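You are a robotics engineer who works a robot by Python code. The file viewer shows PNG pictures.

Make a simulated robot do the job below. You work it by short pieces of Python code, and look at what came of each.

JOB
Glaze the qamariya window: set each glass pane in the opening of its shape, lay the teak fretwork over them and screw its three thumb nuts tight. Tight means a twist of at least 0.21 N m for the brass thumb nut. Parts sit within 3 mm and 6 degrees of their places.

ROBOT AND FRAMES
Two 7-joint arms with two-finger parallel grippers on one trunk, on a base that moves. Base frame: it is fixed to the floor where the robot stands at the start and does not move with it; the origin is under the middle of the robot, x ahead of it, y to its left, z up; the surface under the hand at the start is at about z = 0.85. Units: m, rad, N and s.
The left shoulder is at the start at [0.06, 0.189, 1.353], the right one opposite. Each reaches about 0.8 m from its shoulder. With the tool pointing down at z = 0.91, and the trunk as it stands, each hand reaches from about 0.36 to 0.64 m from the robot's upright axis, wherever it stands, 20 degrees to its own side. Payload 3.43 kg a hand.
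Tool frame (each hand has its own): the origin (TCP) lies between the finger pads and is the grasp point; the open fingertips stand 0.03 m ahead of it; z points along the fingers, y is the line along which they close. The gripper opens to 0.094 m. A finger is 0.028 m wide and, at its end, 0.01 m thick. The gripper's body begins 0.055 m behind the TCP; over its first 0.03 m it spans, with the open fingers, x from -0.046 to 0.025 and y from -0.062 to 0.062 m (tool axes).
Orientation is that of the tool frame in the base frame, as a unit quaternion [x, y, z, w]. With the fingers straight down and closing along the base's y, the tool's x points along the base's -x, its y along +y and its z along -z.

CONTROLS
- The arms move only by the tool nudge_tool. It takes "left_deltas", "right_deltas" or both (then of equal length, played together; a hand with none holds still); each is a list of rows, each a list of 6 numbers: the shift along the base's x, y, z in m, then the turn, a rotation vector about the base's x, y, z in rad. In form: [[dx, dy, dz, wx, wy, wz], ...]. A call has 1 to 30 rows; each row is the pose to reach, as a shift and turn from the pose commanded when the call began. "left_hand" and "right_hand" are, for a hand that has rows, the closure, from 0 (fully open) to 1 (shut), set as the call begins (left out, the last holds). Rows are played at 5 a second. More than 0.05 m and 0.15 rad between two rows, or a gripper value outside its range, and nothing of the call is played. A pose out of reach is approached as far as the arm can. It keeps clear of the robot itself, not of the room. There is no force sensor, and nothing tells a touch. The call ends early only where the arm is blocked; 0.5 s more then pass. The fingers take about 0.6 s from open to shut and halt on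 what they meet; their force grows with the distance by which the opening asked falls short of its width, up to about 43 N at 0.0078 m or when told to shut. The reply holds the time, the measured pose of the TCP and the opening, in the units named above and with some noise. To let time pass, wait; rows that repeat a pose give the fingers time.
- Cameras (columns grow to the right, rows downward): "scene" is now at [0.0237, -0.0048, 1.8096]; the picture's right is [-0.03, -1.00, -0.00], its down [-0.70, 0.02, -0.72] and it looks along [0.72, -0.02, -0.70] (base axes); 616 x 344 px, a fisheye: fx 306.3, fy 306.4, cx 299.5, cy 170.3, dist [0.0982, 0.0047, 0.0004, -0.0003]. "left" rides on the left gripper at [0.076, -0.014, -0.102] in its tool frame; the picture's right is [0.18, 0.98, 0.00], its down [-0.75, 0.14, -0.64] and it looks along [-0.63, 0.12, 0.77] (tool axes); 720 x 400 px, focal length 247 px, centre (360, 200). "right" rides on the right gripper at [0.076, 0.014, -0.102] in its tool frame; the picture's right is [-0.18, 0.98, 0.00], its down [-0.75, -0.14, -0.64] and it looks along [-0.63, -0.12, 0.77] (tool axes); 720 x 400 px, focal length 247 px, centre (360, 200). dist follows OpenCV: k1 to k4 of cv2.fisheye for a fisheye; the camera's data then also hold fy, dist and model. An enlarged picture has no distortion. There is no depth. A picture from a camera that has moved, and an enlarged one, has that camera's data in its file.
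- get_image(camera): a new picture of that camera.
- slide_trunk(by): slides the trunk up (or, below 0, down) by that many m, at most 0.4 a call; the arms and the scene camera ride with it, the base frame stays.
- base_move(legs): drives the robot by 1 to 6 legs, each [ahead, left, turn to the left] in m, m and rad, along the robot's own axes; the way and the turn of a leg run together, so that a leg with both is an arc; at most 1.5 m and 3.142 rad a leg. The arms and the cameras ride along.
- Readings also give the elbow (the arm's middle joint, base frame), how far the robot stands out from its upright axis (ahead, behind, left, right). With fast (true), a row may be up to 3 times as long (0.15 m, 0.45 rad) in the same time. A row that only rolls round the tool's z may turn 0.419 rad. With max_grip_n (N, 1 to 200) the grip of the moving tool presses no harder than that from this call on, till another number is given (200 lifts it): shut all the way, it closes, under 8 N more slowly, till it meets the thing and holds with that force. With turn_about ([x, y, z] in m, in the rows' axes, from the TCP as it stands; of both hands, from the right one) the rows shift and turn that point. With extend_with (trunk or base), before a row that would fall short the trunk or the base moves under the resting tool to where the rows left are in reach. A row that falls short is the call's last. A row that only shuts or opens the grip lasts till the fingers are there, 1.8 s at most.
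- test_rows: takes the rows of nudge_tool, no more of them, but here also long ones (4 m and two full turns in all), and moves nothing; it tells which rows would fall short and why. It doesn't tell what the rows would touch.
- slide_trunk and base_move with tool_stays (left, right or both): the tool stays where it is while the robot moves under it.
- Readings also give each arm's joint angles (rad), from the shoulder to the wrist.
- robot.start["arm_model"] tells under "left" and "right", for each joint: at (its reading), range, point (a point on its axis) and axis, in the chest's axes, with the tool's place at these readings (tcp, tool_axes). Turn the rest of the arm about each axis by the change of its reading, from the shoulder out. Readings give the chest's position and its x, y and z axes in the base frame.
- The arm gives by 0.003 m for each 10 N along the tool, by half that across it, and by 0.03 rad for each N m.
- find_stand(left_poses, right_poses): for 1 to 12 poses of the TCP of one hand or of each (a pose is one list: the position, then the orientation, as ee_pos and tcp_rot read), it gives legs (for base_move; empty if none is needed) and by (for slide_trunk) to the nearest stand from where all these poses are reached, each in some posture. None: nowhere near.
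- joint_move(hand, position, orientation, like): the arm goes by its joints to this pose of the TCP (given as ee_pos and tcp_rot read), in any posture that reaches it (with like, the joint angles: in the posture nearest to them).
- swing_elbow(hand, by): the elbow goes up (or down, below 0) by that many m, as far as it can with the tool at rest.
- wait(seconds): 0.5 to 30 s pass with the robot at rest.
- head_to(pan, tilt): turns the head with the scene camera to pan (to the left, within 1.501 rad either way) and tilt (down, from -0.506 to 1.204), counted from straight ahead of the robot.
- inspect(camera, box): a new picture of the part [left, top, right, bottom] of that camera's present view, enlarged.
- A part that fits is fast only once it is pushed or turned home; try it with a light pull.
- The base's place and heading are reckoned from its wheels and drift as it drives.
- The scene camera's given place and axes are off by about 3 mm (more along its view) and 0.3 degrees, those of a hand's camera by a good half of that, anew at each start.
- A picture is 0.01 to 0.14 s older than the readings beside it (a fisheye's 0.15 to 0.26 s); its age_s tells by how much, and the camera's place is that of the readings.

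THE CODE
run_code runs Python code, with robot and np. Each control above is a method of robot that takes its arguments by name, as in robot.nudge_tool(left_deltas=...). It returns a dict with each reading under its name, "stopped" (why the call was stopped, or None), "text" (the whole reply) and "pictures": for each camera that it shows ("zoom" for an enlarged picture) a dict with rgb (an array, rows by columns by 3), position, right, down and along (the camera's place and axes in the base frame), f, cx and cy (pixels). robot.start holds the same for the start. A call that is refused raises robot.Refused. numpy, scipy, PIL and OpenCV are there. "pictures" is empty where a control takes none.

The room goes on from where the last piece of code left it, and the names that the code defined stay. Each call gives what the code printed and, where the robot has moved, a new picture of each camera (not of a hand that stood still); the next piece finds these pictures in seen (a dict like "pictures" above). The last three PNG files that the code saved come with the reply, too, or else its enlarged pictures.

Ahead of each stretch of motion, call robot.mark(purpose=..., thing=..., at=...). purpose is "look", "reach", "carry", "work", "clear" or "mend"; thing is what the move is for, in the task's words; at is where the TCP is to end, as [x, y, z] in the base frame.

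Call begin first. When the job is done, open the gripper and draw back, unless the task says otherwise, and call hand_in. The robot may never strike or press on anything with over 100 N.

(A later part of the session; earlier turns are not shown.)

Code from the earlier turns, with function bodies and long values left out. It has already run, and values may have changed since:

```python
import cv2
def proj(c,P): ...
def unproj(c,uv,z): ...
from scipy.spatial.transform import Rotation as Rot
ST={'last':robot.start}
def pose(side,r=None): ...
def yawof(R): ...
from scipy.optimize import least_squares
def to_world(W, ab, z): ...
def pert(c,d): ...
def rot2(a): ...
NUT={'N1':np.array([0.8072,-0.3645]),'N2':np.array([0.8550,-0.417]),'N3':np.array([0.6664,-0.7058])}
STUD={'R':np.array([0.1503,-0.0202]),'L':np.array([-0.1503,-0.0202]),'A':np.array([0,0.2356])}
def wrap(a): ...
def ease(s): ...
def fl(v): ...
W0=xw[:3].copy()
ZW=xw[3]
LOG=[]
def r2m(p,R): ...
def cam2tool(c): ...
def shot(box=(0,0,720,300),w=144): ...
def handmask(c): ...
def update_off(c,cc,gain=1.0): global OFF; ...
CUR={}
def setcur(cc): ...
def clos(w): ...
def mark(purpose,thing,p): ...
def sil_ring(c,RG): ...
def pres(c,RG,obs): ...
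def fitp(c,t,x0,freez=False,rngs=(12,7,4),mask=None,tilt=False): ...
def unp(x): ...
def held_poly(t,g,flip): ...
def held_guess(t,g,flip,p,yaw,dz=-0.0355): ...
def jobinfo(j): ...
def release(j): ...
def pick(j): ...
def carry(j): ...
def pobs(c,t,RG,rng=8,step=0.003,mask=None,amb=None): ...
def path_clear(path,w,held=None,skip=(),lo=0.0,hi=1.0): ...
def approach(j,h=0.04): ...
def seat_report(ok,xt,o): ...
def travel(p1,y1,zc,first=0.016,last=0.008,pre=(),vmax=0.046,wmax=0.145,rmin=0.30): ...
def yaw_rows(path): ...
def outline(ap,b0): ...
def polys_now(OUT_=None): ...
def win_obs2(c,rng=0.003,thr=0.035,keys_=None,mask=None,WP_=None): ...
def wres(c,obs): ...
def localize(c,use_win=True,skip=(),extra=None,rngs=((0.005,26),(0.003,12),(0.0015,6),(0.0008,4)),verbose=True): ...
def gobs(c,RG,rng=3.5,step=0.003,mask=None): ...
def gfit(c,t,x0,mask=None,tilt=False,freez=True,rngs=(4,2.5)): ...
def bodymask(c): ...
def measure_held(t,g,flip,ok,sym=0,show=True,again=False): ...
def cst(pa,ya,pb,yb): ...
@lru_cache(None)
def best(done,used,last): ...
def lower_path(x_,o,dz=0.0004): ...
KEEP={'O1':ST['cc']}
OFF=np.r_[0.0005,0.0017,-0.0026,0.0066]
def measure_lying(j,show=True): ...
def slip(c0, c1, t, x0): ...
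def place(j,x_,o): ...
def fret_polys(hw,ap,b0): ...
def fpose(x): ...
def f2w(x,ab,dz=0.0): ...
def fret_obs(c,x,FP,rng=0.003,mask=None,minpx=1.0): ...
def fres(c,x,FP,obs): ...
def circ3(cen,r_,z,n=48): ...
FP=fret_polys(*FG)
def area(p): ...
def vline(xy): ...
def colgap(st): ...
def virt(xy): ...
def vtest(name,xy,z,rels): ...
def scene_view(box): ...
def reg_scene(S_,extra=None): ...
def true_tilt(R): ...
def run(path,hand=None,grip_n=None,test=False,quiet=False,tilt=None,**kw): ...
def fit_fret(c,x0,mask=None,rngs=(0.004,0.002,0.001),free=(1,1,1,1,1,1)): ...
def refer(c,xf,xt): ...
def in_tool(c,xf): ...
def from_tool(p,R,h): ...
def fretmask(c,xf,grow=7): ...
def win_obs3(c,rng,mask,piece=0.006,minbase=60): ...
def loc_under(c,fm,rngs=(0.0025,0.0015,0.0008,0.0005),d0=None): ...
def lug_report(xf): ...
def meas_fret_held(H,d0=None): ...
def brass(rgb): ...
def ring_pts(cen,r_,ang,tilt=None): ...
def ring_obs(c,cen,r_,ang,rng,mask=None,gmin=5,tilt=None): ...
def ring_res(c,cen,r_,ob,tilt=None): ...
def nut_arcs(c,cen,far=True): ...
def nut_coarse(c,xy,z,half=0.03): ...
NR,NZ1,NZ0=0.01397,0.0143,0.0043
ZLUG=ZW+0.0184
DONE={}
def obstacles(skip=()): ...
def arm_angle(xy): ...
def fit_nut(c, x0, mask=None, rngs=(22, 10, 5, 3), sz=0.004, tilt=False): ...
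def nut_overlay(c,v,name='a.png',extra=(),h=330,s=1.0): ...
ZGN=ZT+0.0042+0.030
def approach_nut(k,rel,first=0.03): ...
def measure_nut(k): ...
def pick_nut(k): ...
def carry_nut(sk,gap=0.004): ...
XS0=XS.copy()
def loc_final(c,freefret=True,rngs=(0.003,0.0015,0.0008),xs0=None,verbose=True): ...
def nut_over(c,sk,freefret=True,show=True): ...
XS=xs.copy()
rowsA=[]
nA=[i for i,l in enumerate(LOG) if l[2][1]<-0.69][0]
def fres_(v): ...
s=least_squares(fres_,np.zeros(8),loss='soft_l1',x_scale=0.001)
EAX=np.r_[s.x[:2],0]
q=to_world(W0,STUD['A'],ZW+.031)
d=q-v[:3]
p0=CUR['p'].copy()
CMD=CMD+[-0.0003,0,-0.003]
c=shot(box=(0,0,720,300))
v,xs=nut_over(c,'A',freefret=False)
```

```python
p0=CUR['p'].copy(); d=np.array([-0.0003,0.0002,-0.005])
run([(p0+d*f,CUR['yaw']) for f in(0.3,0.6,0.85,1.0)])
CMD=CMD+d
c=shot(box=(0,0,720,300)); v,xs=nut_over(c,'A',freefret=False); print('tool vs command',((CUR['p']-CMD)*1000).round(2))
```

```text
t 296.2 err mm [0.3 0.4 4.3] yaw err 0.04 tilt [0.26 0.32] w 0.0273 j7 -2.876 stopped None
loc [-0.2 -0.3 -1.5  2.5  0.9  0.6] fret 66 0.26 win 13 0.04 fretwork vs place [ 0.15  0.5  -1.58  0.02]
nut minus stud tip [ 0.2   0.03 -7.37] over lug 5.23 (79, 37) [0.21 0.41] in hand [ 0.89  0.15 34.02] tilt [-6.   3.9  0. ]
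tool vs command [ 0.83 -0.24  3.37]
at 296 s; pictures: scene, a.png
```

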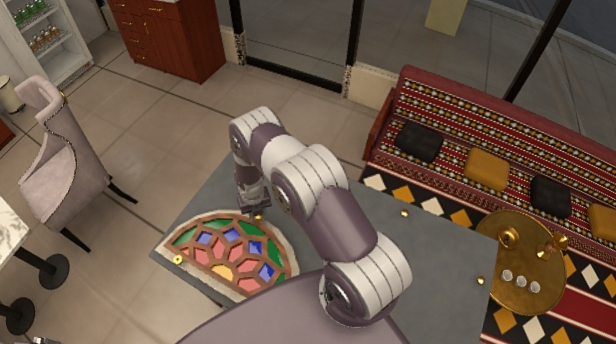

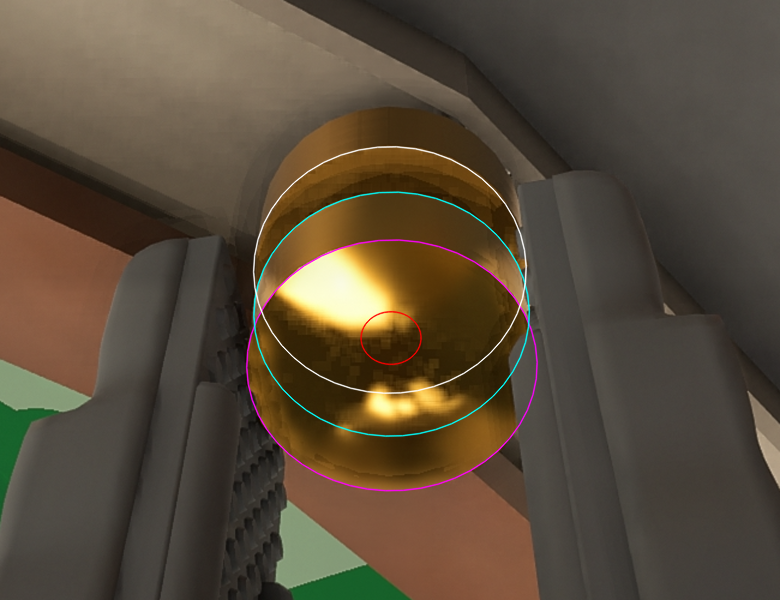

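```python
def turn_rows(total,step=0.40,dz=0.0,dxy=(0,0)):
    for n in range(3,31):
        k=np.arange(1,n+1); v_=np.minimum(1,np.minimum((k-0.3)/1.7,(n-k+0.6)/2.0)); inc=v_/v_.sum()*abs(total)
        if inc.max()<=step: break
    prog=np.cumsum(inc)/abs(total)
    return [fl([dxy[0]*u,dxy[1]*u,dz*u,0,0,total*u]) for u in prog]
def j7(): return ST['last']['right_joint angles'][6]
def stroke(total,about=None,dz=0.0,dxy=(0,0),hand=None,**kw):
    rows=turn_rows(total,dz=dz,dxy=dxy)
    if about is not None: kw['turn_about']=fl(about)
    if hand is not None: kw['right_hand']=float(hand)
    y0=yawof(pose('right')[1]); q0=j7()
    r=robot.nudge_tool(right_deltas=rows,**kw); ST['last']=r
    p,R=r2m(*pose('right')); print('t',r['clock'],len(rows),'rows; j7',q0,'->',j7(),'short by %.3f'%(wrap(yawof(pose('right')[1])-y0-total)),'w',r['right_width'],'stopped',r['stopped'])
    return r
ab=CUR['R'].apply(np.r_[1.05e-3,0.13e-3,0]+EAX); ab[2]=0; print(ab)
try:
    r=stroke(-(2.88-j7()),about=ab)
except robot.Refused as e: print('refused',e)
```

```text
[0.00107457 0.00060502 0.        ]
t 299.8 16 rows; j7 -2.876 -> 2.875 short by -0.006 w 0.0269 stopped None
at 300 s; pictures: scene, right
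```

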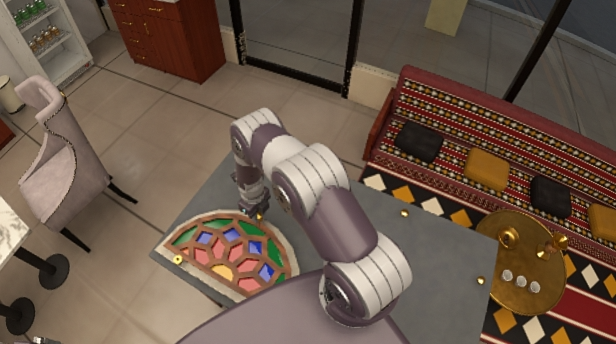

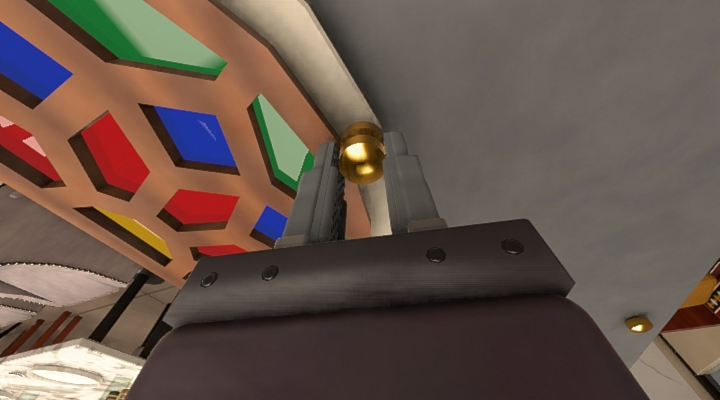

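```python
def cmd_after_turn(CMD,about,total): return CMD+about-Rot.from_rotvec([0,0,total]).apply(about)
CMD=cmd_after_turn(CMD,ab,-5.756)
c=shot(box=(0,0,720,300)); v,xs=nut_over(c,'A',freefret=True); print('tool vs command',((CUR['p']-CMD)*1000).round(2)); KEEP['A1']=ST['cc']
```

```text
loc [-0.7 -0.6  0.5  3.5  0.1  3.1] fret 70 0.03 win 4 0.02 fretwork vs place [ 0.35  0.51 -1.4   0.01]
nut minus stud tip [ 0.06  0.22 -8.75] over lug 3.85 (76, 37) [0.18 0.39] in hand [ 0.86  0.15 33.64] tilt [-4.  -2.6 -0. ]
tool vs command [0.82 0.16 1.62]
at 300 s; pictures: a.png
```

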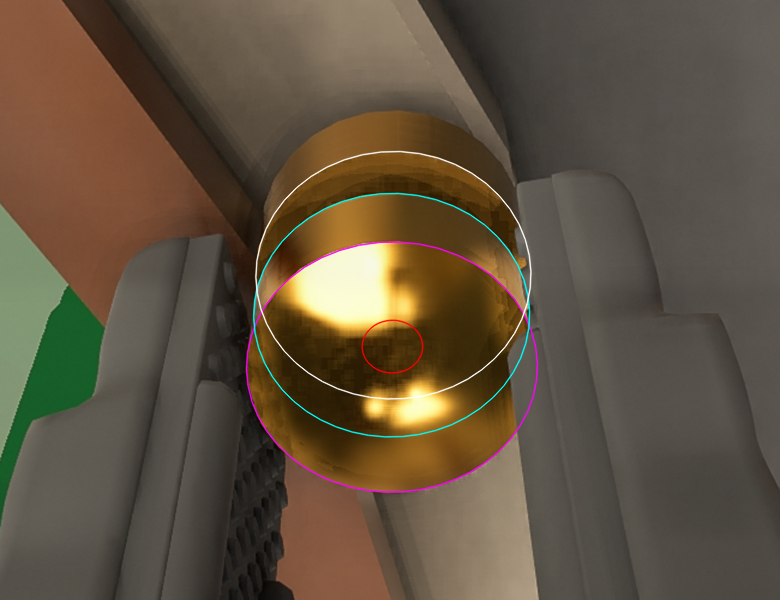

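```python
def stroke(total,about=None,dz=0.0,dxy=(0,0),hand=None,step=0.40,**kw):
    rows=turn_rows(total,step=step,dz=dz,dxy=dxy)
    if about is not None: kw['turn_about']=fl(about)
    if hand is not None: kw['right_hand']=float(hand); rows=[[0.0]*6]+rows
    y0=yawof(pose('right')[1]); q0=j7(); t0=ST['last']['clock']
    r=robot.nudge_tool(right_deltas=rows,**kw); ST['last']=r
    print('t',r['clock'],'(%.1f s)'%(r['clock']-t0),len(rows),'rows; j7',q0,'->',j7(),'short by %.3f'%(wrap(yawof(pose('right')[1])-y0-total)),'w',r['right_width'],'stopped',r['stopped'])
    if r['stopped']: raise RuntimeError(r['text'])
    return r
d=v[:2]-CUR['p'][:2]; d=rot2(-OFF[3])@d; print(d)
try:
    stroke(j7()+2.88,dxy=d,hand=clos(0.035))
    ST['nh']=np.array([0,0,0.0327]); c=shot(box=(0,0,720,300)); v,xs=nut_over(c,'A',freefret=False)
except robot.Refused as e: print('refused',e)
```

```text
[0.0003741  0.00091016]
t 303.8 (4.0 s) 17 rows; j7 2.875 -> -2.866 short by 0.007 w 0.0354 stopped None
loc [ 0.1 -2.  -0.2  2.8  0.6 -3.4] fret 62 0.26 win 13 0.05 fretwork vs place [ 0.16  0.5  -1.58  0.02]
nut minus stud tip [ 0.21  0.05 -8.27] over lug 4.33 (87, 35) [0.2  0.41] in hand [ 0.41  0.17 31.41] tilt [-1.2  1.6  0. ]
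at 304 s; pictures: scene, right, a.png
```

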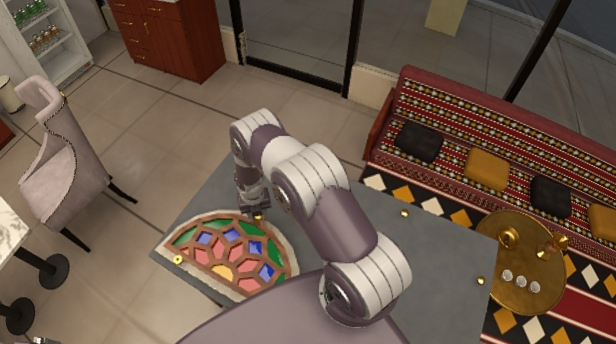

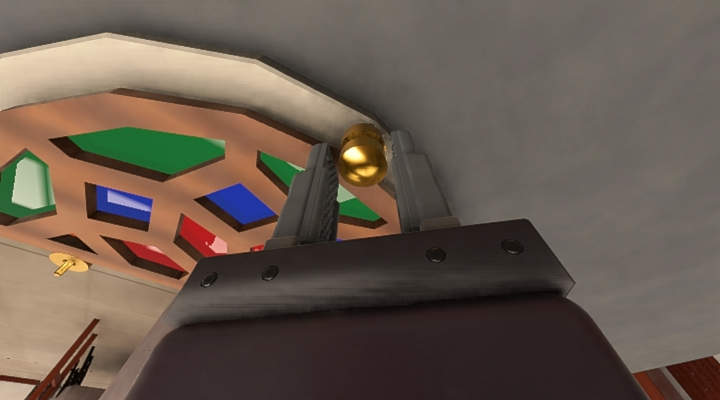

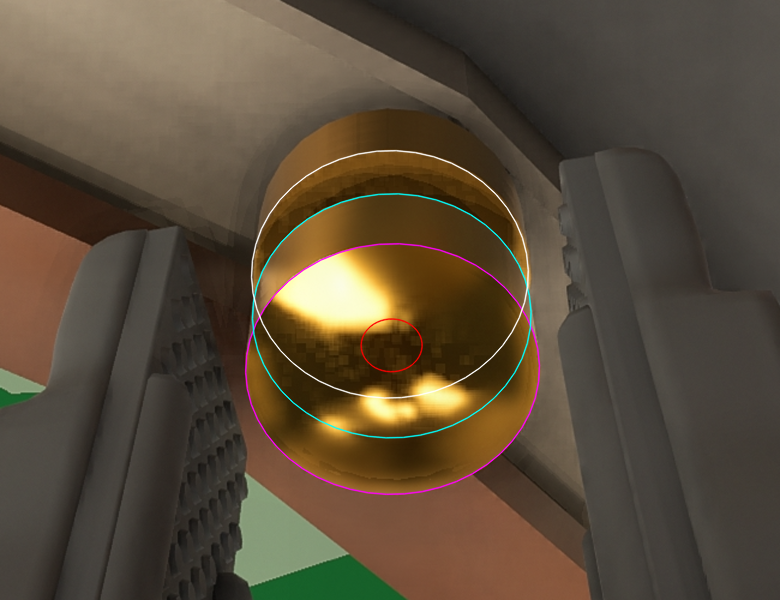

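```python
def nut_height(cc,sk,v):
    q=to_world(W0,STUD[sk],0)[:2]; near,top=nut_arcs(cc,v[:3]); bm=bodymask(cc)
    ot=ring_obs(cc,v[:3]+[0,0,NZ1],NR,top,3,bm); ob_=ring_obs(cc,v[:3]+[0,0,NZ0],NR,near,3,bm,gmin=3); lat=np.cross([0,0,1],np.r_[q,0]-cc['position']*[1,1,0]); lat/=np.linalg.norm(lat)
    s=least_squares(lambda w:np.r_[ring_res(cc,np.r_[q,w[0]+NZ1]+lat*w[1],NR+w[2],ot),ring_res(cc,np.r_[q,w[0]+NZ0]+lat*w[1],NR+w[2],ob_)],[v[2],0,0],loss='cauchy',f_scale=0.5,x_scale=0.001)
    return (s.x[0]-ZLUG)*1000
def look_nut(sk,show=False):
    c=shot(box=(0,0,720,300)); v,xs=nut_over(c,sk,freefret=False,show=show); h=nut_height(ST['cc'],sk,v); ST['nh']=CUR['R'].inv().apply(v[:3]-CUR['p'])
    print('  >> height on the axis %.2f'%h,'tip over lug %.2f'%((CUR['p'][2]-.03-ZLUG)*1000)); ST['v']=v; return h
print(nut_height(ST['cc'],'A',v),nut_height(KEEP['A1'],'A',v))
stroke(-(2.88-j7()),dz=-0.0009,hand=1.0,max_grip_n=20); h=look_nut('A')
stroke(j7()+2.88,dz=0.0006,hand=clos(0.035)); h=look_nut('A',show=True)
```

```text
3.992284591564088 3.51930468846795
t 308.2 (4.4 s) 17 rows; j7 -2.866 -> 2.873 short by -0.009 w 0.0268 stopped None
loc [-0.6 -1.5 -0.1  3.1 -1.2  2.5] fret 68 0.12 win 4 1.16 fretwork vs place [ 0.16  0.5  -1.58  0.02]
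nut minus stud tip [-0.07  0.14 -9.51] over lug 3.09 (75, 37) [0.22 0.41] in hand [ 0.54  0.14 32.01] tilt [-3.6 -1.2 -0. ]
  >> height on the axis 2.97 tip over lug 5.11
t 312.4 (4.2 s) 17 rows; j7 2.873 -> -2.89 short by 0.002 w 0.0348 stopped None
loc [-0.6  0.3 -0.4  0.6  0.4  2. ] fret 63 0.25 win 13 0.07 fretwork vs place [ 0.16  0.51 -1.58  0.02]
nut minus stud tip [ 0.23  0.08 -9.15] over lug 3.45 (90, 37) [0.15 0.36] in hand [ 0.64 -0.24 32.63] tilt [-4.1 -2.  -0. ]
  >> height on the axis 3.05 tip over lug 6.07
at 312 s; pictures: scene, a.png
```

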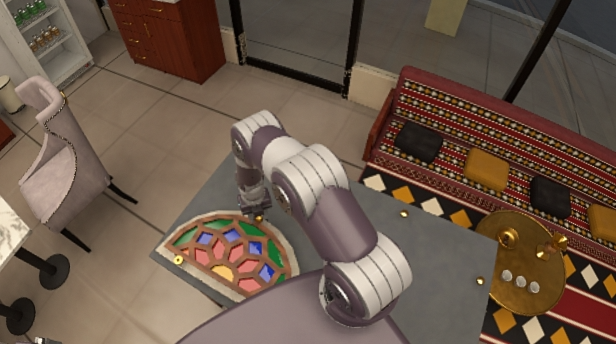

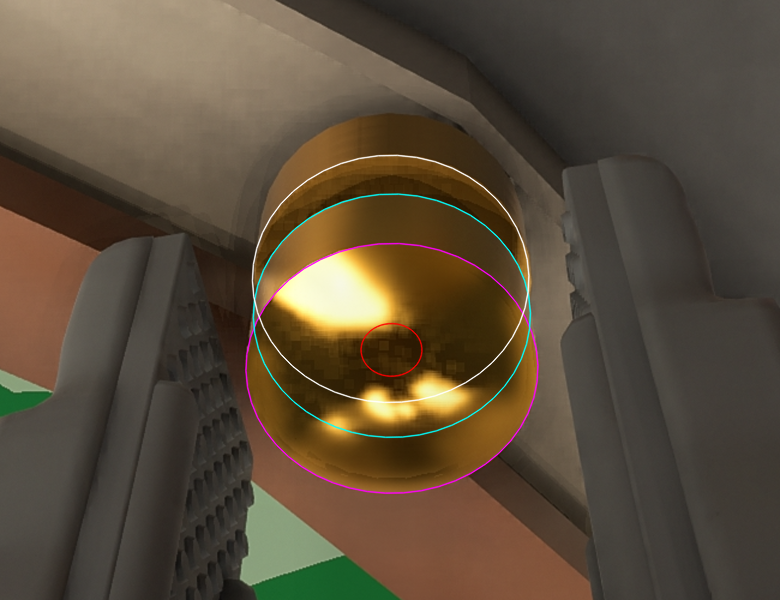

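```python
def facets(cc,v,Ns=None):
    cen=v[:3]+[0,0,NZ1]; ang=np.radians(np.arange(0,360,0.75)); ob=ring_obs(cc,cen,NR,ang,2.5,cc.get('fm',handmask(cc)),gmin=8)
    U=np.array([o[1] for o in ob]); P=unproj(cc,U,cen[2])-cen; a=np.arctan2(P[:,1],P[:,0]); r_=np.hypot(P[:,0],P[:,1])*1000
    B=np.c_[np.ones(len(a)),np.cos(a),np.sin(a),np.cos(2*a),np.sin(2*a),np.cos(3*a),np.sin(3*a)]; w=np.ones(len(a))
    for it in range(4):
        e=r_-B@np.linalg.lstsq(B*w[:,None],r_*w,rcond=None)[0]; w=(abs(e)<0.1)*1.0
    F={N:(e*w*np.exp(-1j*N*a)).sum()/w.sum()*2 for N in (Ns or range(12,50))}
    return F
F=facets(ST['cc'],ST['v']); print(sorted([(round(abs(f),3),N) for N,f in F.items()])[-4:]); NF=max(F,key=lambda N:abs(F[N]))
def phase():
    f=facets(ST['cc'],ST['v'],[NF])[NF]; a=-np.degrees(np.angle(f))/NF; per=360/NF
    print('  >> facets: amp %.3f, in the room %.1f, in the hand %.1f (of %.2f deg); tool yaw %.2f'%(abs(f),a%per,(a-np.degrees(CUR['yaw']))%per,per,np.degrees(CUR['yaw'])))
phase()
for i in range(2):
    stroke(-(2.88-j7()),dz=-0.0009,hand=1.0,max_grip_n=20); h=look_nut('A'); phase()
    stroke(j7()+2.88,dz=0.0003,hand=clos(0.035)); h=look_nut('A',show=True); phase()
```

```text
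[(np.float64(0.008), 12), (np.float64(0.008), 14), (np.float64(0.008), 18), (np.float64(0.027), 28)]
  >> facets: amp 0.027, in the room 5.8, in the hand 8.9 (of 12.86 deg); tool yaw -144.55
t 316.6 (4.2 s) 17 rows; j7 -2.89 -> 2.892 short by -0.002 w 0.0267 stopped None
loc [-0.1  0.1 -0.5  0.9 -1.5  3.6] fret 69 0.07 win 4 0.05 fretwork vs place [ 0.32  0.5  -1.58  0.02]
nut minus stud tip [  0.07   0.16 -10.48] over lug 2.12 (76, 36) [0.21 0.43] in hand [ 0.48  0.12 32.43] tilt [-5.2  1.3  0. ]
  >> height on the axis 1.84 tip over lug 4.55
  >> facets: amp 0.038, in the room 8.3, in the hand 7.7 (of 12.86 deg); tool yaw -115.15
t 320.6 (4.0 s) 17 rows; j7 2.892 -> -2.887 short by 0.008 w 0.0351 stopped None
loc [-0.1 -0.4 -2.1 -0.7  0.5  0.6] fret 61 0.21 win 13 0.04 fretwork vs place [ 0.15  0.5  -1.58  0.02]
nut minus stud tip [  0.25   0.1  -10.06] over lug 2.54 (88, 37) [0.2  0.32] in hand [ 0.21 -0.31 32.82] tilt [-0.9 -1.5 -0. ]
  >> height on the axis 2.12 tip over lug 5.37
  >> facets: amp 0.029, in the room 8.3, in the hand 11.0 (of 12.86 deg); tool yaw -144.16
t 324.9 (4.3 s) 17 rows; j7 -2.887 -> 2.885 short by -0.006 w 0.0266 stopped None
loc [ 0.1 -0.3 -0.5  4.4 -0.7  1.1] fret 68 0.11 win 4 1.17 fretwork vs place [ 0.16  0.5  -1.58  0.02]
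nut minus stud tip [ -0.05   0.16 -11.37] over lug 1.23 (72, 36) [0.21 0.43] in hand [ 0.42  0.15 32.21] tilt [-2.2 -2.4 -0. ]
  >> height on the axis 1.06 tip over lug 3.44
  >> facets: amp 0.033, in the room 10.2, in the hand 9.4 (of 12.86 deg); tool yaw -114.89
t 328.7 (3.8 s) 17 rows; j7 2.885 -> -2.871 short by 0.006 w 0.0348 stopped None
loc [-0.6  0.6 -0.3  2.2 -0.6  1.9] fret 61 0.21 win 13 0.05 fretwork vs place [ 0.15  0.5  -1.58  0.03]
nut minus stud tip [  0.24   0.09 -11.01] over lug 1.59 (90, 37) [0.16 0.33] in hand [ 0.18 -0.16 33.42] tilt [-3.1  4.1  0. ]
  >> height on the axis 1.17 tip over lug 5.01
  >> facets: amp 0.035, in the room 10.3, in the hand 0.2 (of 12.86 deg); tool yaw -144.19
at 329 s; pictures: scene, a.png
```

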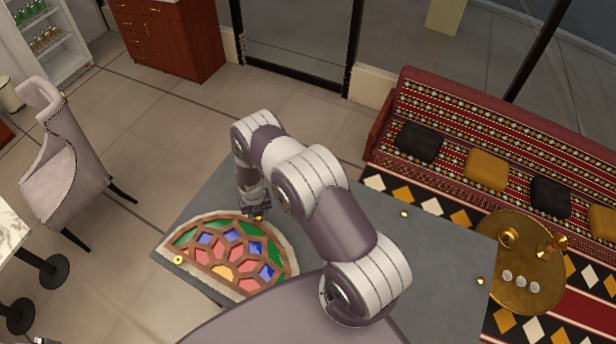

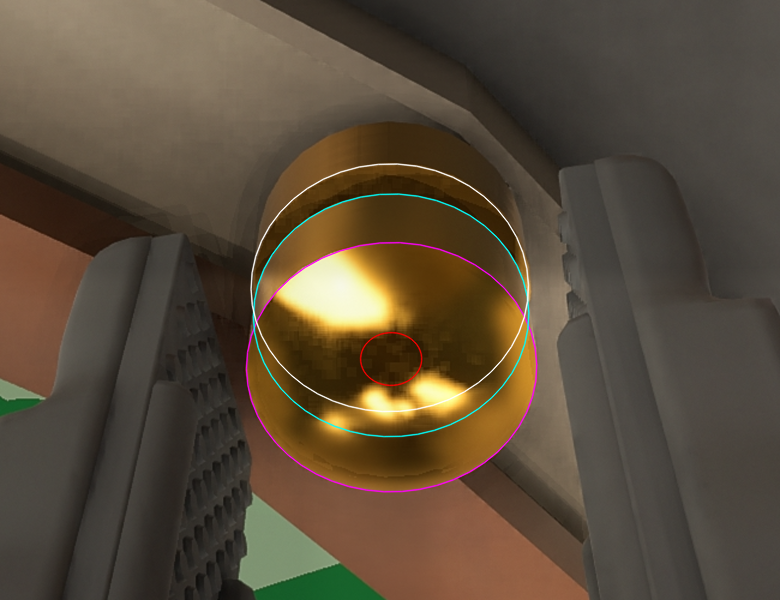

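```python
stroke(-(2.88-j7()),dz=-0.0009,hand=1.0,max_grip_n=20); h=look_nut('A',show=True); phase()
```

```text
t 333.0 (4.3 s) 17 rows; j7 -2.871 -> 2.866 short by -0.003 w 0.0275 stopped None
loc [-0.5 -1.  -1.5  1.8  1.5  1.6] fret 68 0.13 win 4 0.03 fretwork vs place [ 0.32  0.5  -1.58  0.02]
nut minus stud tip [  0.08   0.18 -11.7 ] over lug 0.9 (77, 37) [0.19 0.36] in hand [ 0.5   0.15 32.74] tilt [-3.4 -2.3 -0. ]
  >> height on the axis 0.58 tip over lug 3.63
  >> facets: amp 0.032, in the room 0.5, in the hand 11.5 (of 12.86 deg); tool yaw -113.87
at 333 s; pictures: scene, right, a.png
```

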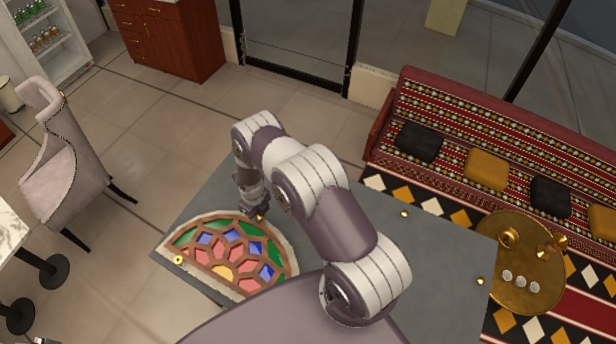

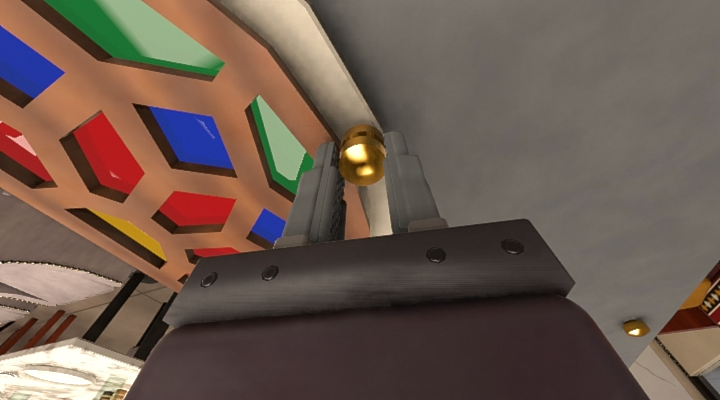

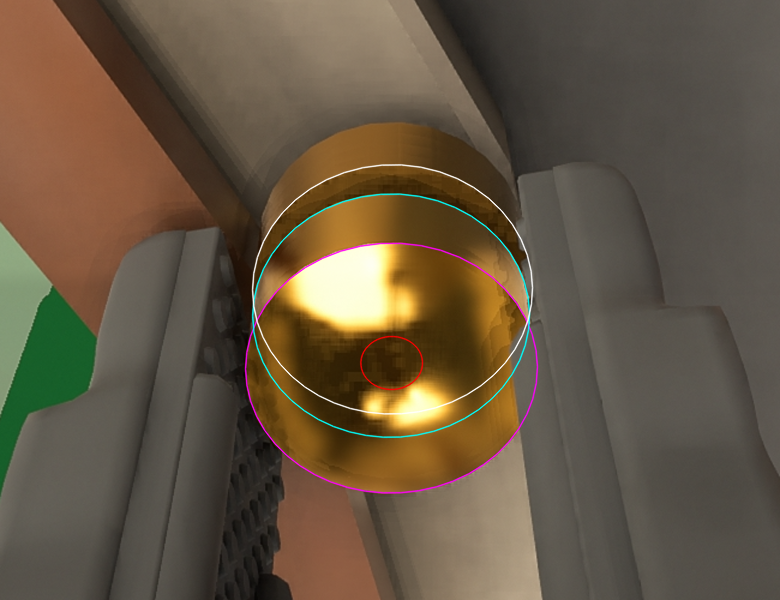

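```python
zt0=CUR['p'][2]; nh0=ST['nh'].copy(); p0=CUR['p'].copy(); mark('work','brass thumb nut',p0)
run([(p0-[0,0,dz],CUR['yaw']) for dz in(0.0025,0.005,0.007)])
h=look_nut('A',show=True); phase()
mv=zt0-CUR['p'][2]; Fp=(0.007-mv)/0.0003; print('moved %.2f mm, slip in hand %.2f mm, force %.1f N, twist held at least %.2f N m'%(mv*1000,(nh0[2]-ST['nh'][2])*1000,Fp,Fp*0.0138))
```

```text
t 333.8 err mm [0.7 0.3 5.3] yaw err -0.35 tilt [-0.13  0.19] w 0.0273 j7 2.871 stopped None
loc [-0.6 -0.1 -0.8  1.6  0.6  0.6] fret 67 0.12 win 4 1.27 fretwork vs place [ 0.16  0.5  -1.58  0.02]
nut minus stud tip [ -0.4    0.99 -13.81] over lug -1.21 (24, 25) [1.34 2.18] in hand [ 0.75 -0.5  32.31] tilt [-3.2 -1.4 -0. ]
  >> height on the axis -2.15 tip over lug 1.09
  >> facets: amp 0.011, in the room 10.8, in the hand 9.3 (of 12.86 deg); tool yaw -114.19
moved 2.54 mm, slip in hand 0.43 mm, force 14.9 N, twist held at least 0.20 N m
at 334 s; pictures: scene, a.png
```

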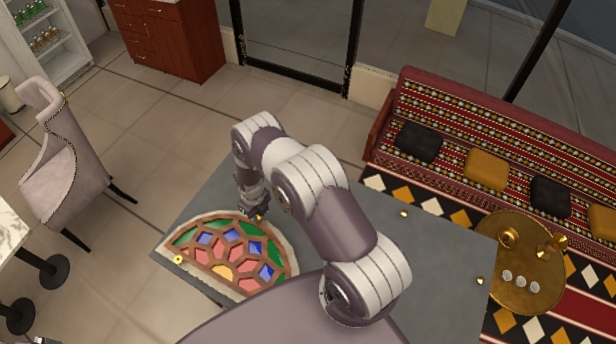

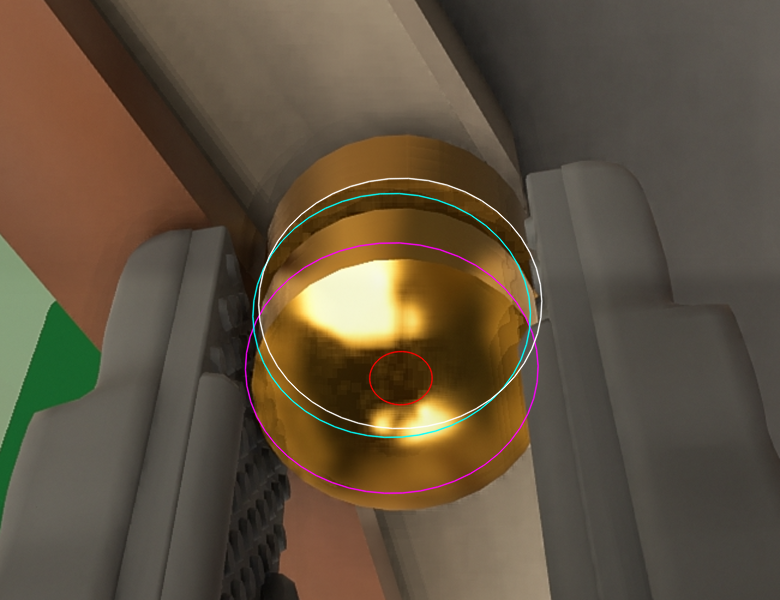

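```python
print(CUR['p'],np.degrees(CUR['yaw']),ST['nh'],j7(),OFF,DONE,NUT,STUD,EAX)
print({k:v for k,v in ST['last'].items() if k not in('pictures','text')})
```

```text
[0.69238287 0.06721321 0.91341905] -114.18717040971484 [ 0.00075184 -0.00049559  0.03230739] 2.871 [ 0.00137466  0.0027734  -0.00141076  0.00924676] {} {'N2': array([ 0.8565, -0.4165]), 'N3': array([ 0.6673, -0.7061])} {'R': array([ 0.1503, -0.0202]), 'L': array([-0.1503, -0.0202]), 'A': array([0.    , 0.2356])} [ 0.0001765  -0.00000143  0.        ]
{'stopped': None, 'clock': 333.8, 'left_ee_pos': [0.0805, 0.3055, 1.1495], 'left_tcp_rot': [0.833, -0.554, 0.001, 0.0], 'left_width': 0.0938, 'left_joint angles': [1.012, 0.37, 0.377, 2.073, 0.007, 0.321, 0.134], 'left_elbow': [0.1089, 0.1874, 1.6014], 'right_ee_pos': [0.6912, 0.0623, 0.9157], 'right_tcp_rot': [0.842, 0.539, 0.0, -0.002], 'right_width': 0.0273, 'right_joint angles': [-0.07, 1.18, 0.483, 1.206, 0.017, 0.271, 2.871], 'right_elbow': [0.6247, -0.0208, 1.3707], "right joints allow a turn about the tool's z of": [0.0, -5.76], 'trunk travel left (down, up)': [-0.931, 0.059], 'robot x, y, heading': [0.255, -0.1727, 0.818], 'stands out': [0.569, 0.241, 0.505, 0.258], 'chest position': [0.2538, -0.1665, 1.361], 'chest axes': [[0.6875, 0.7262, -0.0004], [-0.7262, 0.6875, -0.0009], [-0.0004, 0.001, 1.0]], 'head pan, tilt': [-0.548, 0.949]}
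at 334 s; pictures: none, as the robot has not moved
```

```python
qA=to_world(W0,STUD['A'],0)[:2]
mark('work','brass thumb nut',np.r_[qA,ZLUG+0.0335])
r=robot.nudge_tool(right_deltas=[[0,0,0.0065,0,0,0]]); ST['last']=r
print(r['clock'],r['right_ee_pos'],r['right_tcp_rot'],j7())
stroke(2.4,dz=0.0003,hand=clos(0.035))
print(ST['last']['right_ee_pos'])
ST['nh']=np.array([0.0,0.0,0.0330])
h=look_nut('A',show=True); phase()
print('nut minus tool',((ST['v'][:2]-CUR['p'][:2])*1000).round(2))
```

```text
334.5 [0.6913, 0.0623, 0.9156] [0.842, 0.539, -0.001, -0.001] 2.873
t 336.9 (2.4 s) 9 rows; j7 2.873 -> 0.483 short by 0.007 w 0.0354 stopped None
[0.6913, 0.0623, 0.9184]
loc [-2.1  0.1 -1.5 -2.2 -4.9  1.1] fret 40 0.35 win 16 0.11 fretwork vs place [ 0.15  0.5  -1.58  0.02]
nut minus stud tip [ -0.34  -0.03 -11.27] over lug 1.33 (89, 37) [0.17 0.37] in hand [-0.68  0.01 32.15] tilt [4.7 1.9 0. ]
  >> height on the axis 0.79 tip over lug 3.48
  >> facets: amp 0.034, in the room 0.4, in the hand 2.4 (of 12.86 deg); tool yaw 23.78
nut minus tool [0.68 0.06]
at 337 s; pictures: scene, right, a.png
```

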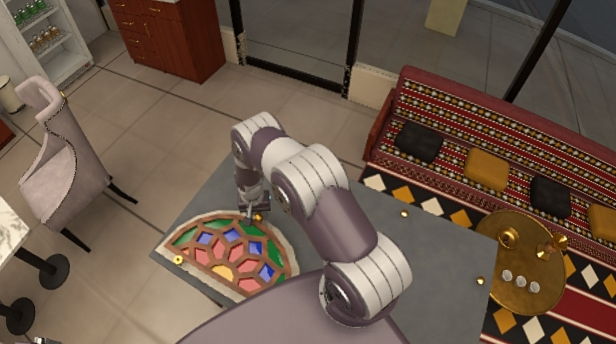

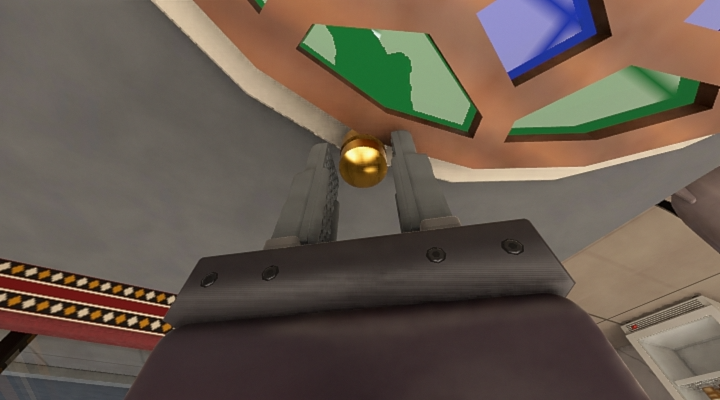

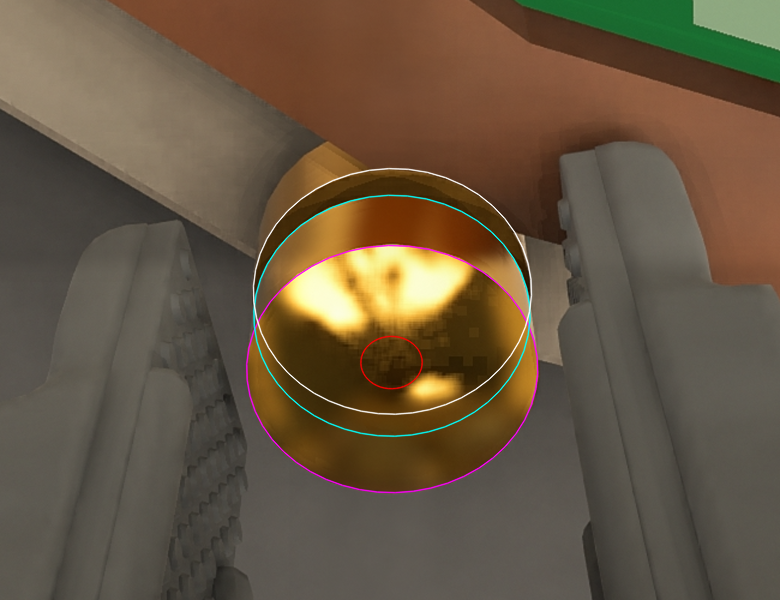

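```python
print('before',ST['last']['right_tcp_rot'],ST['last']['right_joint angles'])
stroke(-(2.88-j7()),dz=-0.0002,hand=1.0,max_grip_n=200)
print('after',ST['last']['right_ee_pos'],ST['last']['right_tcp_rot'],ST['last']['right_joint angles'])
h=look_nut('A',show=True); phase()
```

```text
before [-0.201, 0.98, -0.002, -0.002] [-0.073, 1.159, 0.51, 1.194, -0.002, 0.279, 0.483]
t 339.4 (2.5 s) 9 rows; j7 0.483 -> 2.847 short by 0.003 w 0.0264 stopped None
after [0.6918, 0.0627, 0.9182] [0.839, 0.545, 0.002, -0.004] [-0.068, 1.18, 0.45, 1.255, 0.024, 0.25, 2.847]
loc [-1.4 -0.5 -1.1  1.   0.5  4. ] fret 66 0.14 win 4 0.04 fretwork vs place [ 0.34  0.5  -1.58  0.02]
nut minus stud tip [  0.07   0.15 -11.77] over lug 0.83 (73, 35) [0.2  0.44] in hand [ 0.19  0.15 32.54] tilt [-8.1 -0.2 -0. ]
  >> height on the axis 0.57 tip over lug 3.37
  >> facets: amp 0.035, in the room 2.2, in the hand 12.6 (of 12.86 deg); tool yaw -113.22
at 339 s; pictures: scene, right, a.png
```

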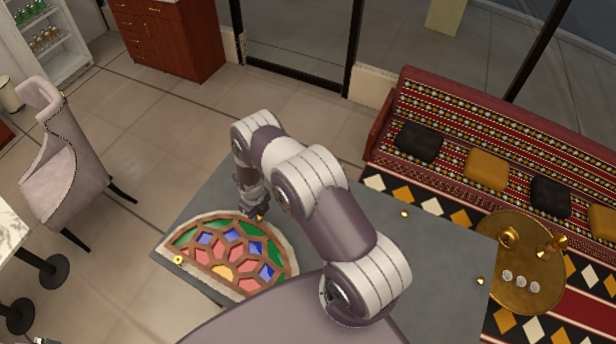

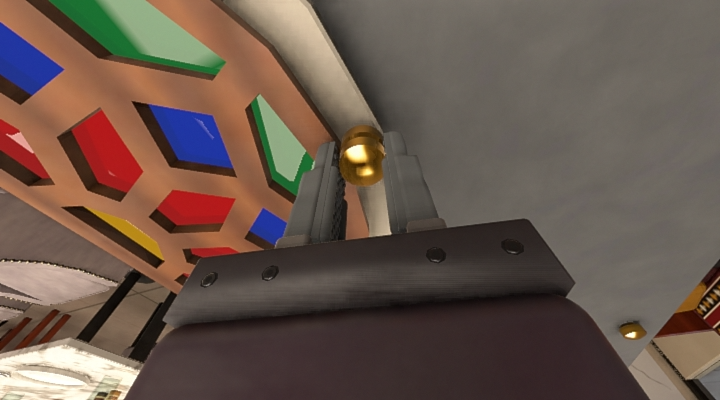

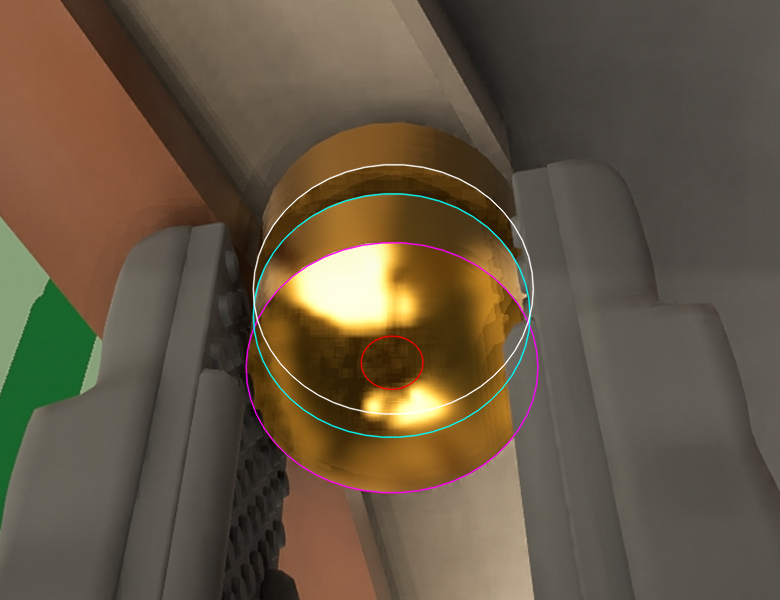

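```python
def sample(n=6):
    J=[];Y=[];ims=[]
    for i in range(n):
        r=robot.get_image(camera='right')
        if 'right_joint angles' in r:
            J.append(r['right_joint angles']); Y.append(yawof(Rot.from_quat(r['right_tcp_rot'])))
        ims.append(r['pictures']['right']['rgb'].astype(np.float32))
    return np.array(J),np.array(Y),np.mean(ims,0)
J0,Y0,I0=sample()
print(J0,Y0)
c0=shot(box=(0,0,720,300))
```

```text
[] []
at 339 s; pictures: 2541_zoom.png, 2542_zoom.png, 2543_zoom.png
```

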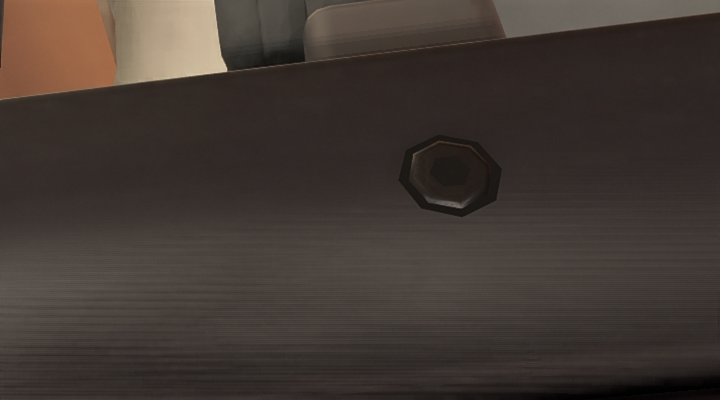

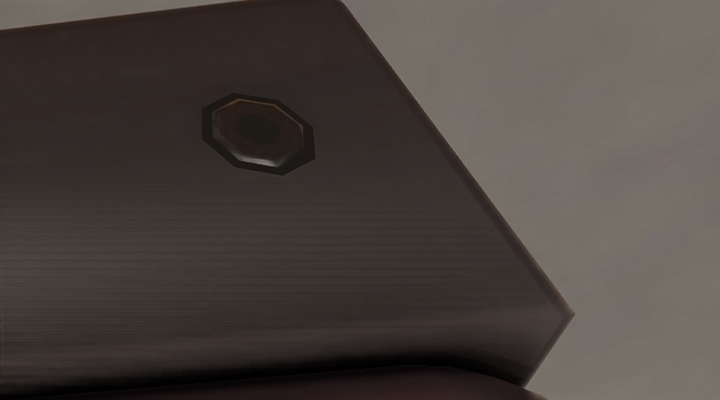

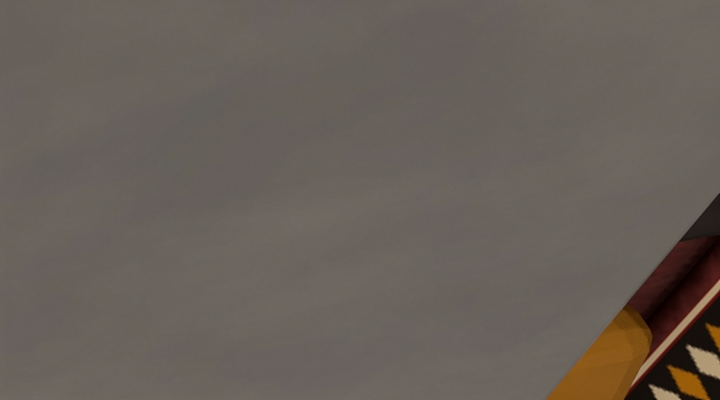

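```python
cc0=ST['cc']; y_before=CUR['yaw']; R_before=CUR['R']; rb=ST['last']
mark('clear','brass thumb nut',np.r_[qA,ZLUG+0.0335])
r=robot.nudge_tool(right_deltas=[[0.0]*6],right_hand=clos(0.041)); ST['last']=r
print(r['clock'],rb['right_joint angles'],'->',r['right_joint angles'],rb['right_tcp_rot'],r['right_tcp_rot'],r['right_ee_pos'],r['right_width'])
_,_,I1=sample()
h=look_nut('A',show=True); phase()
print('spring-back rad',CUR['yaw']-y_before,(CUR['R']*R_before.inv()).as_rotvec())
```

```text
340.2 [-0.068, 1.18, 0.45, 1.255, 0.024, 0.25, 2.847] -> [-0.07, 1.182, 0.45, 1.253, 0.021, 0.251, 2.861] [0.839, 0.545, 0.002, -0.004] [0.841, 0.541, 0.001, -0.003] [0.6904, 0.0624, 0.9175] 0.0416
Traceback (most recent call last):
  File "code113", line 8, in look_nut
    c=shot(box=(0,0,720,300)); v,xs=nut_over(c,sk,freefret=False,show=show); h=nut_height(ST['cc'],sk,v); ST['nh']=CUR['R'].inv().apply(v[:3]-CUR['p'])
                                    ~~~~~~~~^^^^^^^^^^^^^^^^^^^^^^^^^^^^^^^
  File "code106", line 19, in nut_over
    cc,xs=loc_final(c,freefret); setcur(cc); ST['cc']=cc
          ~~~~~~~~~^^^^^^^^^^^^
  File "code106", line 9, in loc_final
    of=fret_obs(cc,xs,FP,rg,hm,minpx=1.5); ow=win_obs2(cc,rng=rg,mask=hm|fretmask(cc,xs),keys_=['out']) if it>0 else []
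  File "code87", line 24, in fret_obs
    pr=sample(c,A+np.linspace(t0,t1,10)[:,None,None]*(B-A)+offs[None,:,None]*nr).mean(0)
       ~~~~~~^^^^^^^^^^^^^^^^^^^^^^^^^^^^^^^^^^^^^^^^^^^^^^^^^^^^^^^^^^^^^^^^^^^
TypeError: sample() takes from 0 to 1 positional arguments but 2 were given
at 340 s; pictures: scene, right, 2572_zoom.png, 2573_zoom.png, 2574_zoom.png
```

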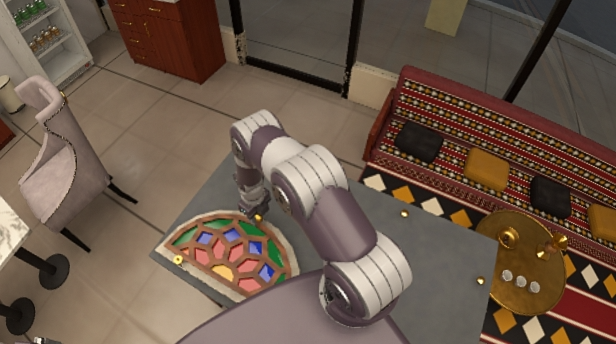

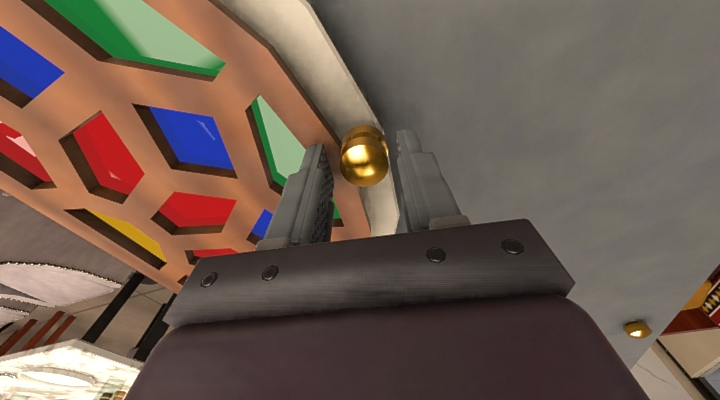

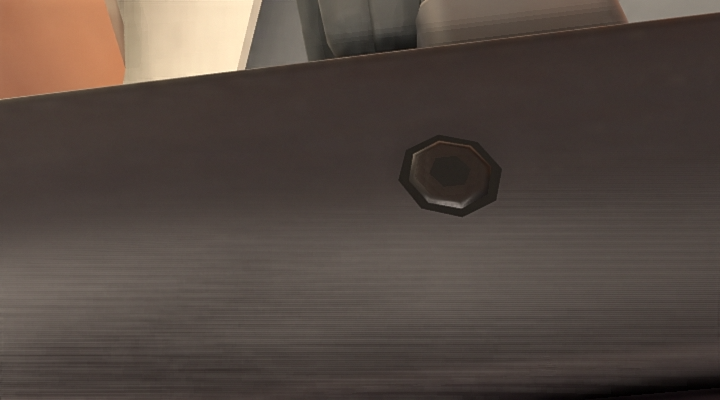

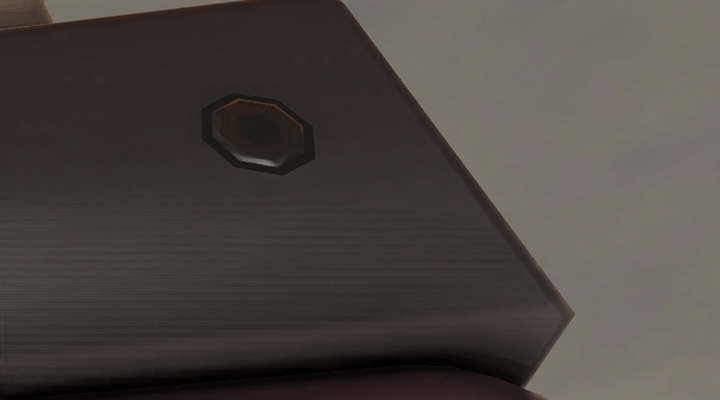

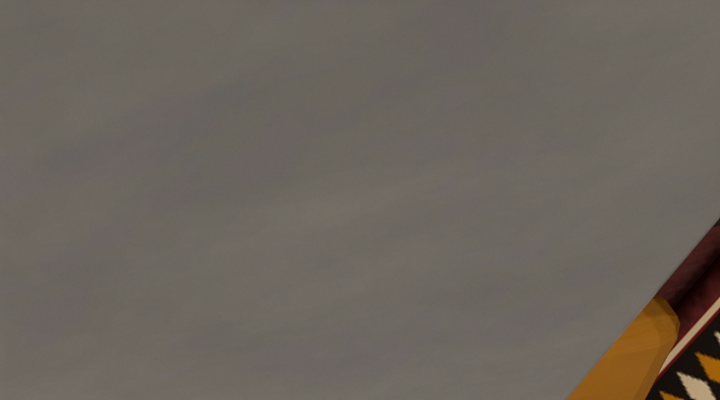

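```python
import linecache
snap=sample
hits=[]
for k,v in linecache.cache.items():
    if k.startswith('code') and len(v)>2:
        L=v[2]
        for i,l in enumerate(L):
            if l.startswith('def sample('):
                j=i+1
                while j<len(L) and L[j].startswith((' ','\t')): j+=1
                hits.append((k,''.join(L[i:j])))
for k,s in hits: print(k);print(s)
```

```text
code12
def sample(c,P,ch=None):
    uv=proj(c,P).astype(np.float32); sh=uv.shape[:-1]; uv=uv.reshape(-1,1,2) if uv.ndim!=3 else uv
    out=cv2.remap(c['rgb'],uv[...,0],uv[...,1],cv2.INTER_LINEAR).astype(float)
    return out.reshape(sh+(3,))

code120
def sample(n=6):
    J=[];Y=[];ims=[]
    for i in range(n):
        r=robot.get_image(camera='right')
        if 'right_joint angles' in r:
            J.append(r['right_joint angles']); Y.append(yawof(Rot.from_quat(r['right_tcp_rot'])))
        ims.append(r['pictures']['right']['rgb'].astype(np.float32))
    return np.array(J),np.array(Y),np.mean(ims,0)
at 340 s; pictures: none, as the robot has not moved
```

```python
exec(hits[0][1])
h=look_nut('A',show=True); phase()
print('spring-back rad',CUR['yaw']-y_before,(CUR['R']*R_before.inv()).as_rotvec())
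```

```text
loc [-0.7 -0.3 -1.   2.   0.1  2.1] fret 64 0.12 win 6 0.1 fretwork vs place [ 0.32  0.5  -1.58  0.02]
nut minus stud tip [  0.08   0.13 -11.78] over lug 0.82 (90, 36) [0.21 0.33] in hand [ 0.45  0.84 31.82] tilt [-6.3 -0.3 -0. ]
  >> height on the axis 0.57 tip over lug 2.64
  >> facets: amp 0.035, in the room 2.2, in the hand 0.3 (of 12.86 deg); tool yaw -113.84
spring-back rad -0.010804682337780314 [-0.00178194  0.00019916 -0.01079596]
at 340 s; pictures: a.png
```

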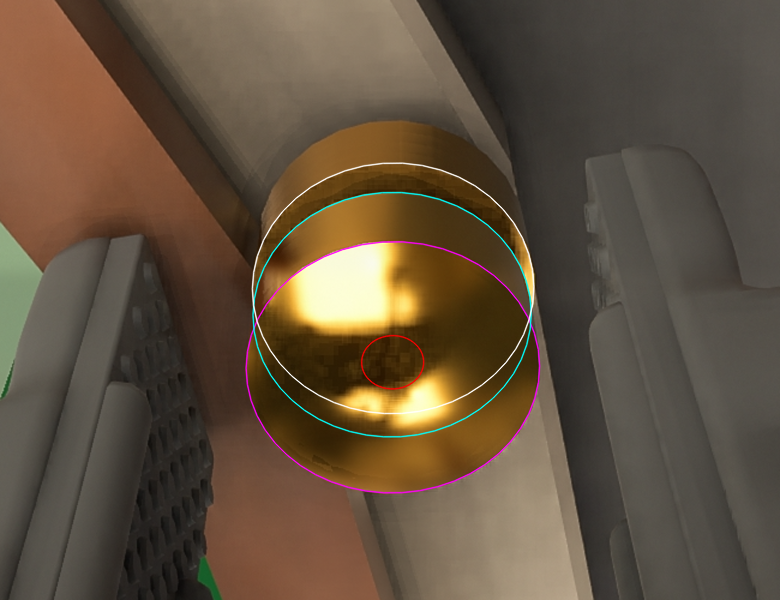

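```python
DONE['A']=True
P={k:to_world(W0,STUD[k],0)[:2] for k in STUD}; print(P)
d=lambda a,b:np.linalg.norm(a-b)
print(d(P['A'],NUT['N2'])+d(NUT['N3'],P['L']),d(P['A'],NUT['N3'])+d(NUT['N2'],P['L']))
for k in NUT:
    yw=arm_angle(NUT[k]); path=travel(np.r_[NUT[k],ZGN+0.04],yw,0.96,first=0.03)
    print(k,len(path),path_clear(path,ST['last']['right_width'],lo=1/len(path)),np.degrees(yw))
    print(robot.test_rows(right_deltas=yaw_rows(path))['text'][:300])
```

```text
{'R': array([ 0.41129661, -0.02719541]), 'L': array([0.47313233, 0.2669758 ]), 'A': array([0.6925438 , 0.06727018])}
1.503057452329458 1.5574337384218238
N2 16 {} -21.556840028955897
every row is in reach
N3 22 {} -62.75456717855879
every row is in reach
at 340 s; pictures: scene
```

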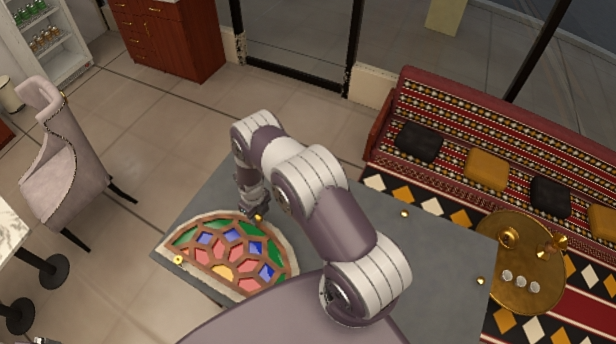

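```python
approach_nut('N2',95,first=0.03)
measure_nut('N2')
```

```text
N2 27 {}
t 346.7 err mm [ 0.  -0.2  1.5] yaw err -0.16 tilt [ 0.21 -0.27] w 0.0416 j7 -1.651 stopped None
coarse [0.7 3.2]
nut vs map [0.27 2.2  1.82] (90, 37) [0.16 0.29]
at 347 s; pictures: scene, right, a.png
```

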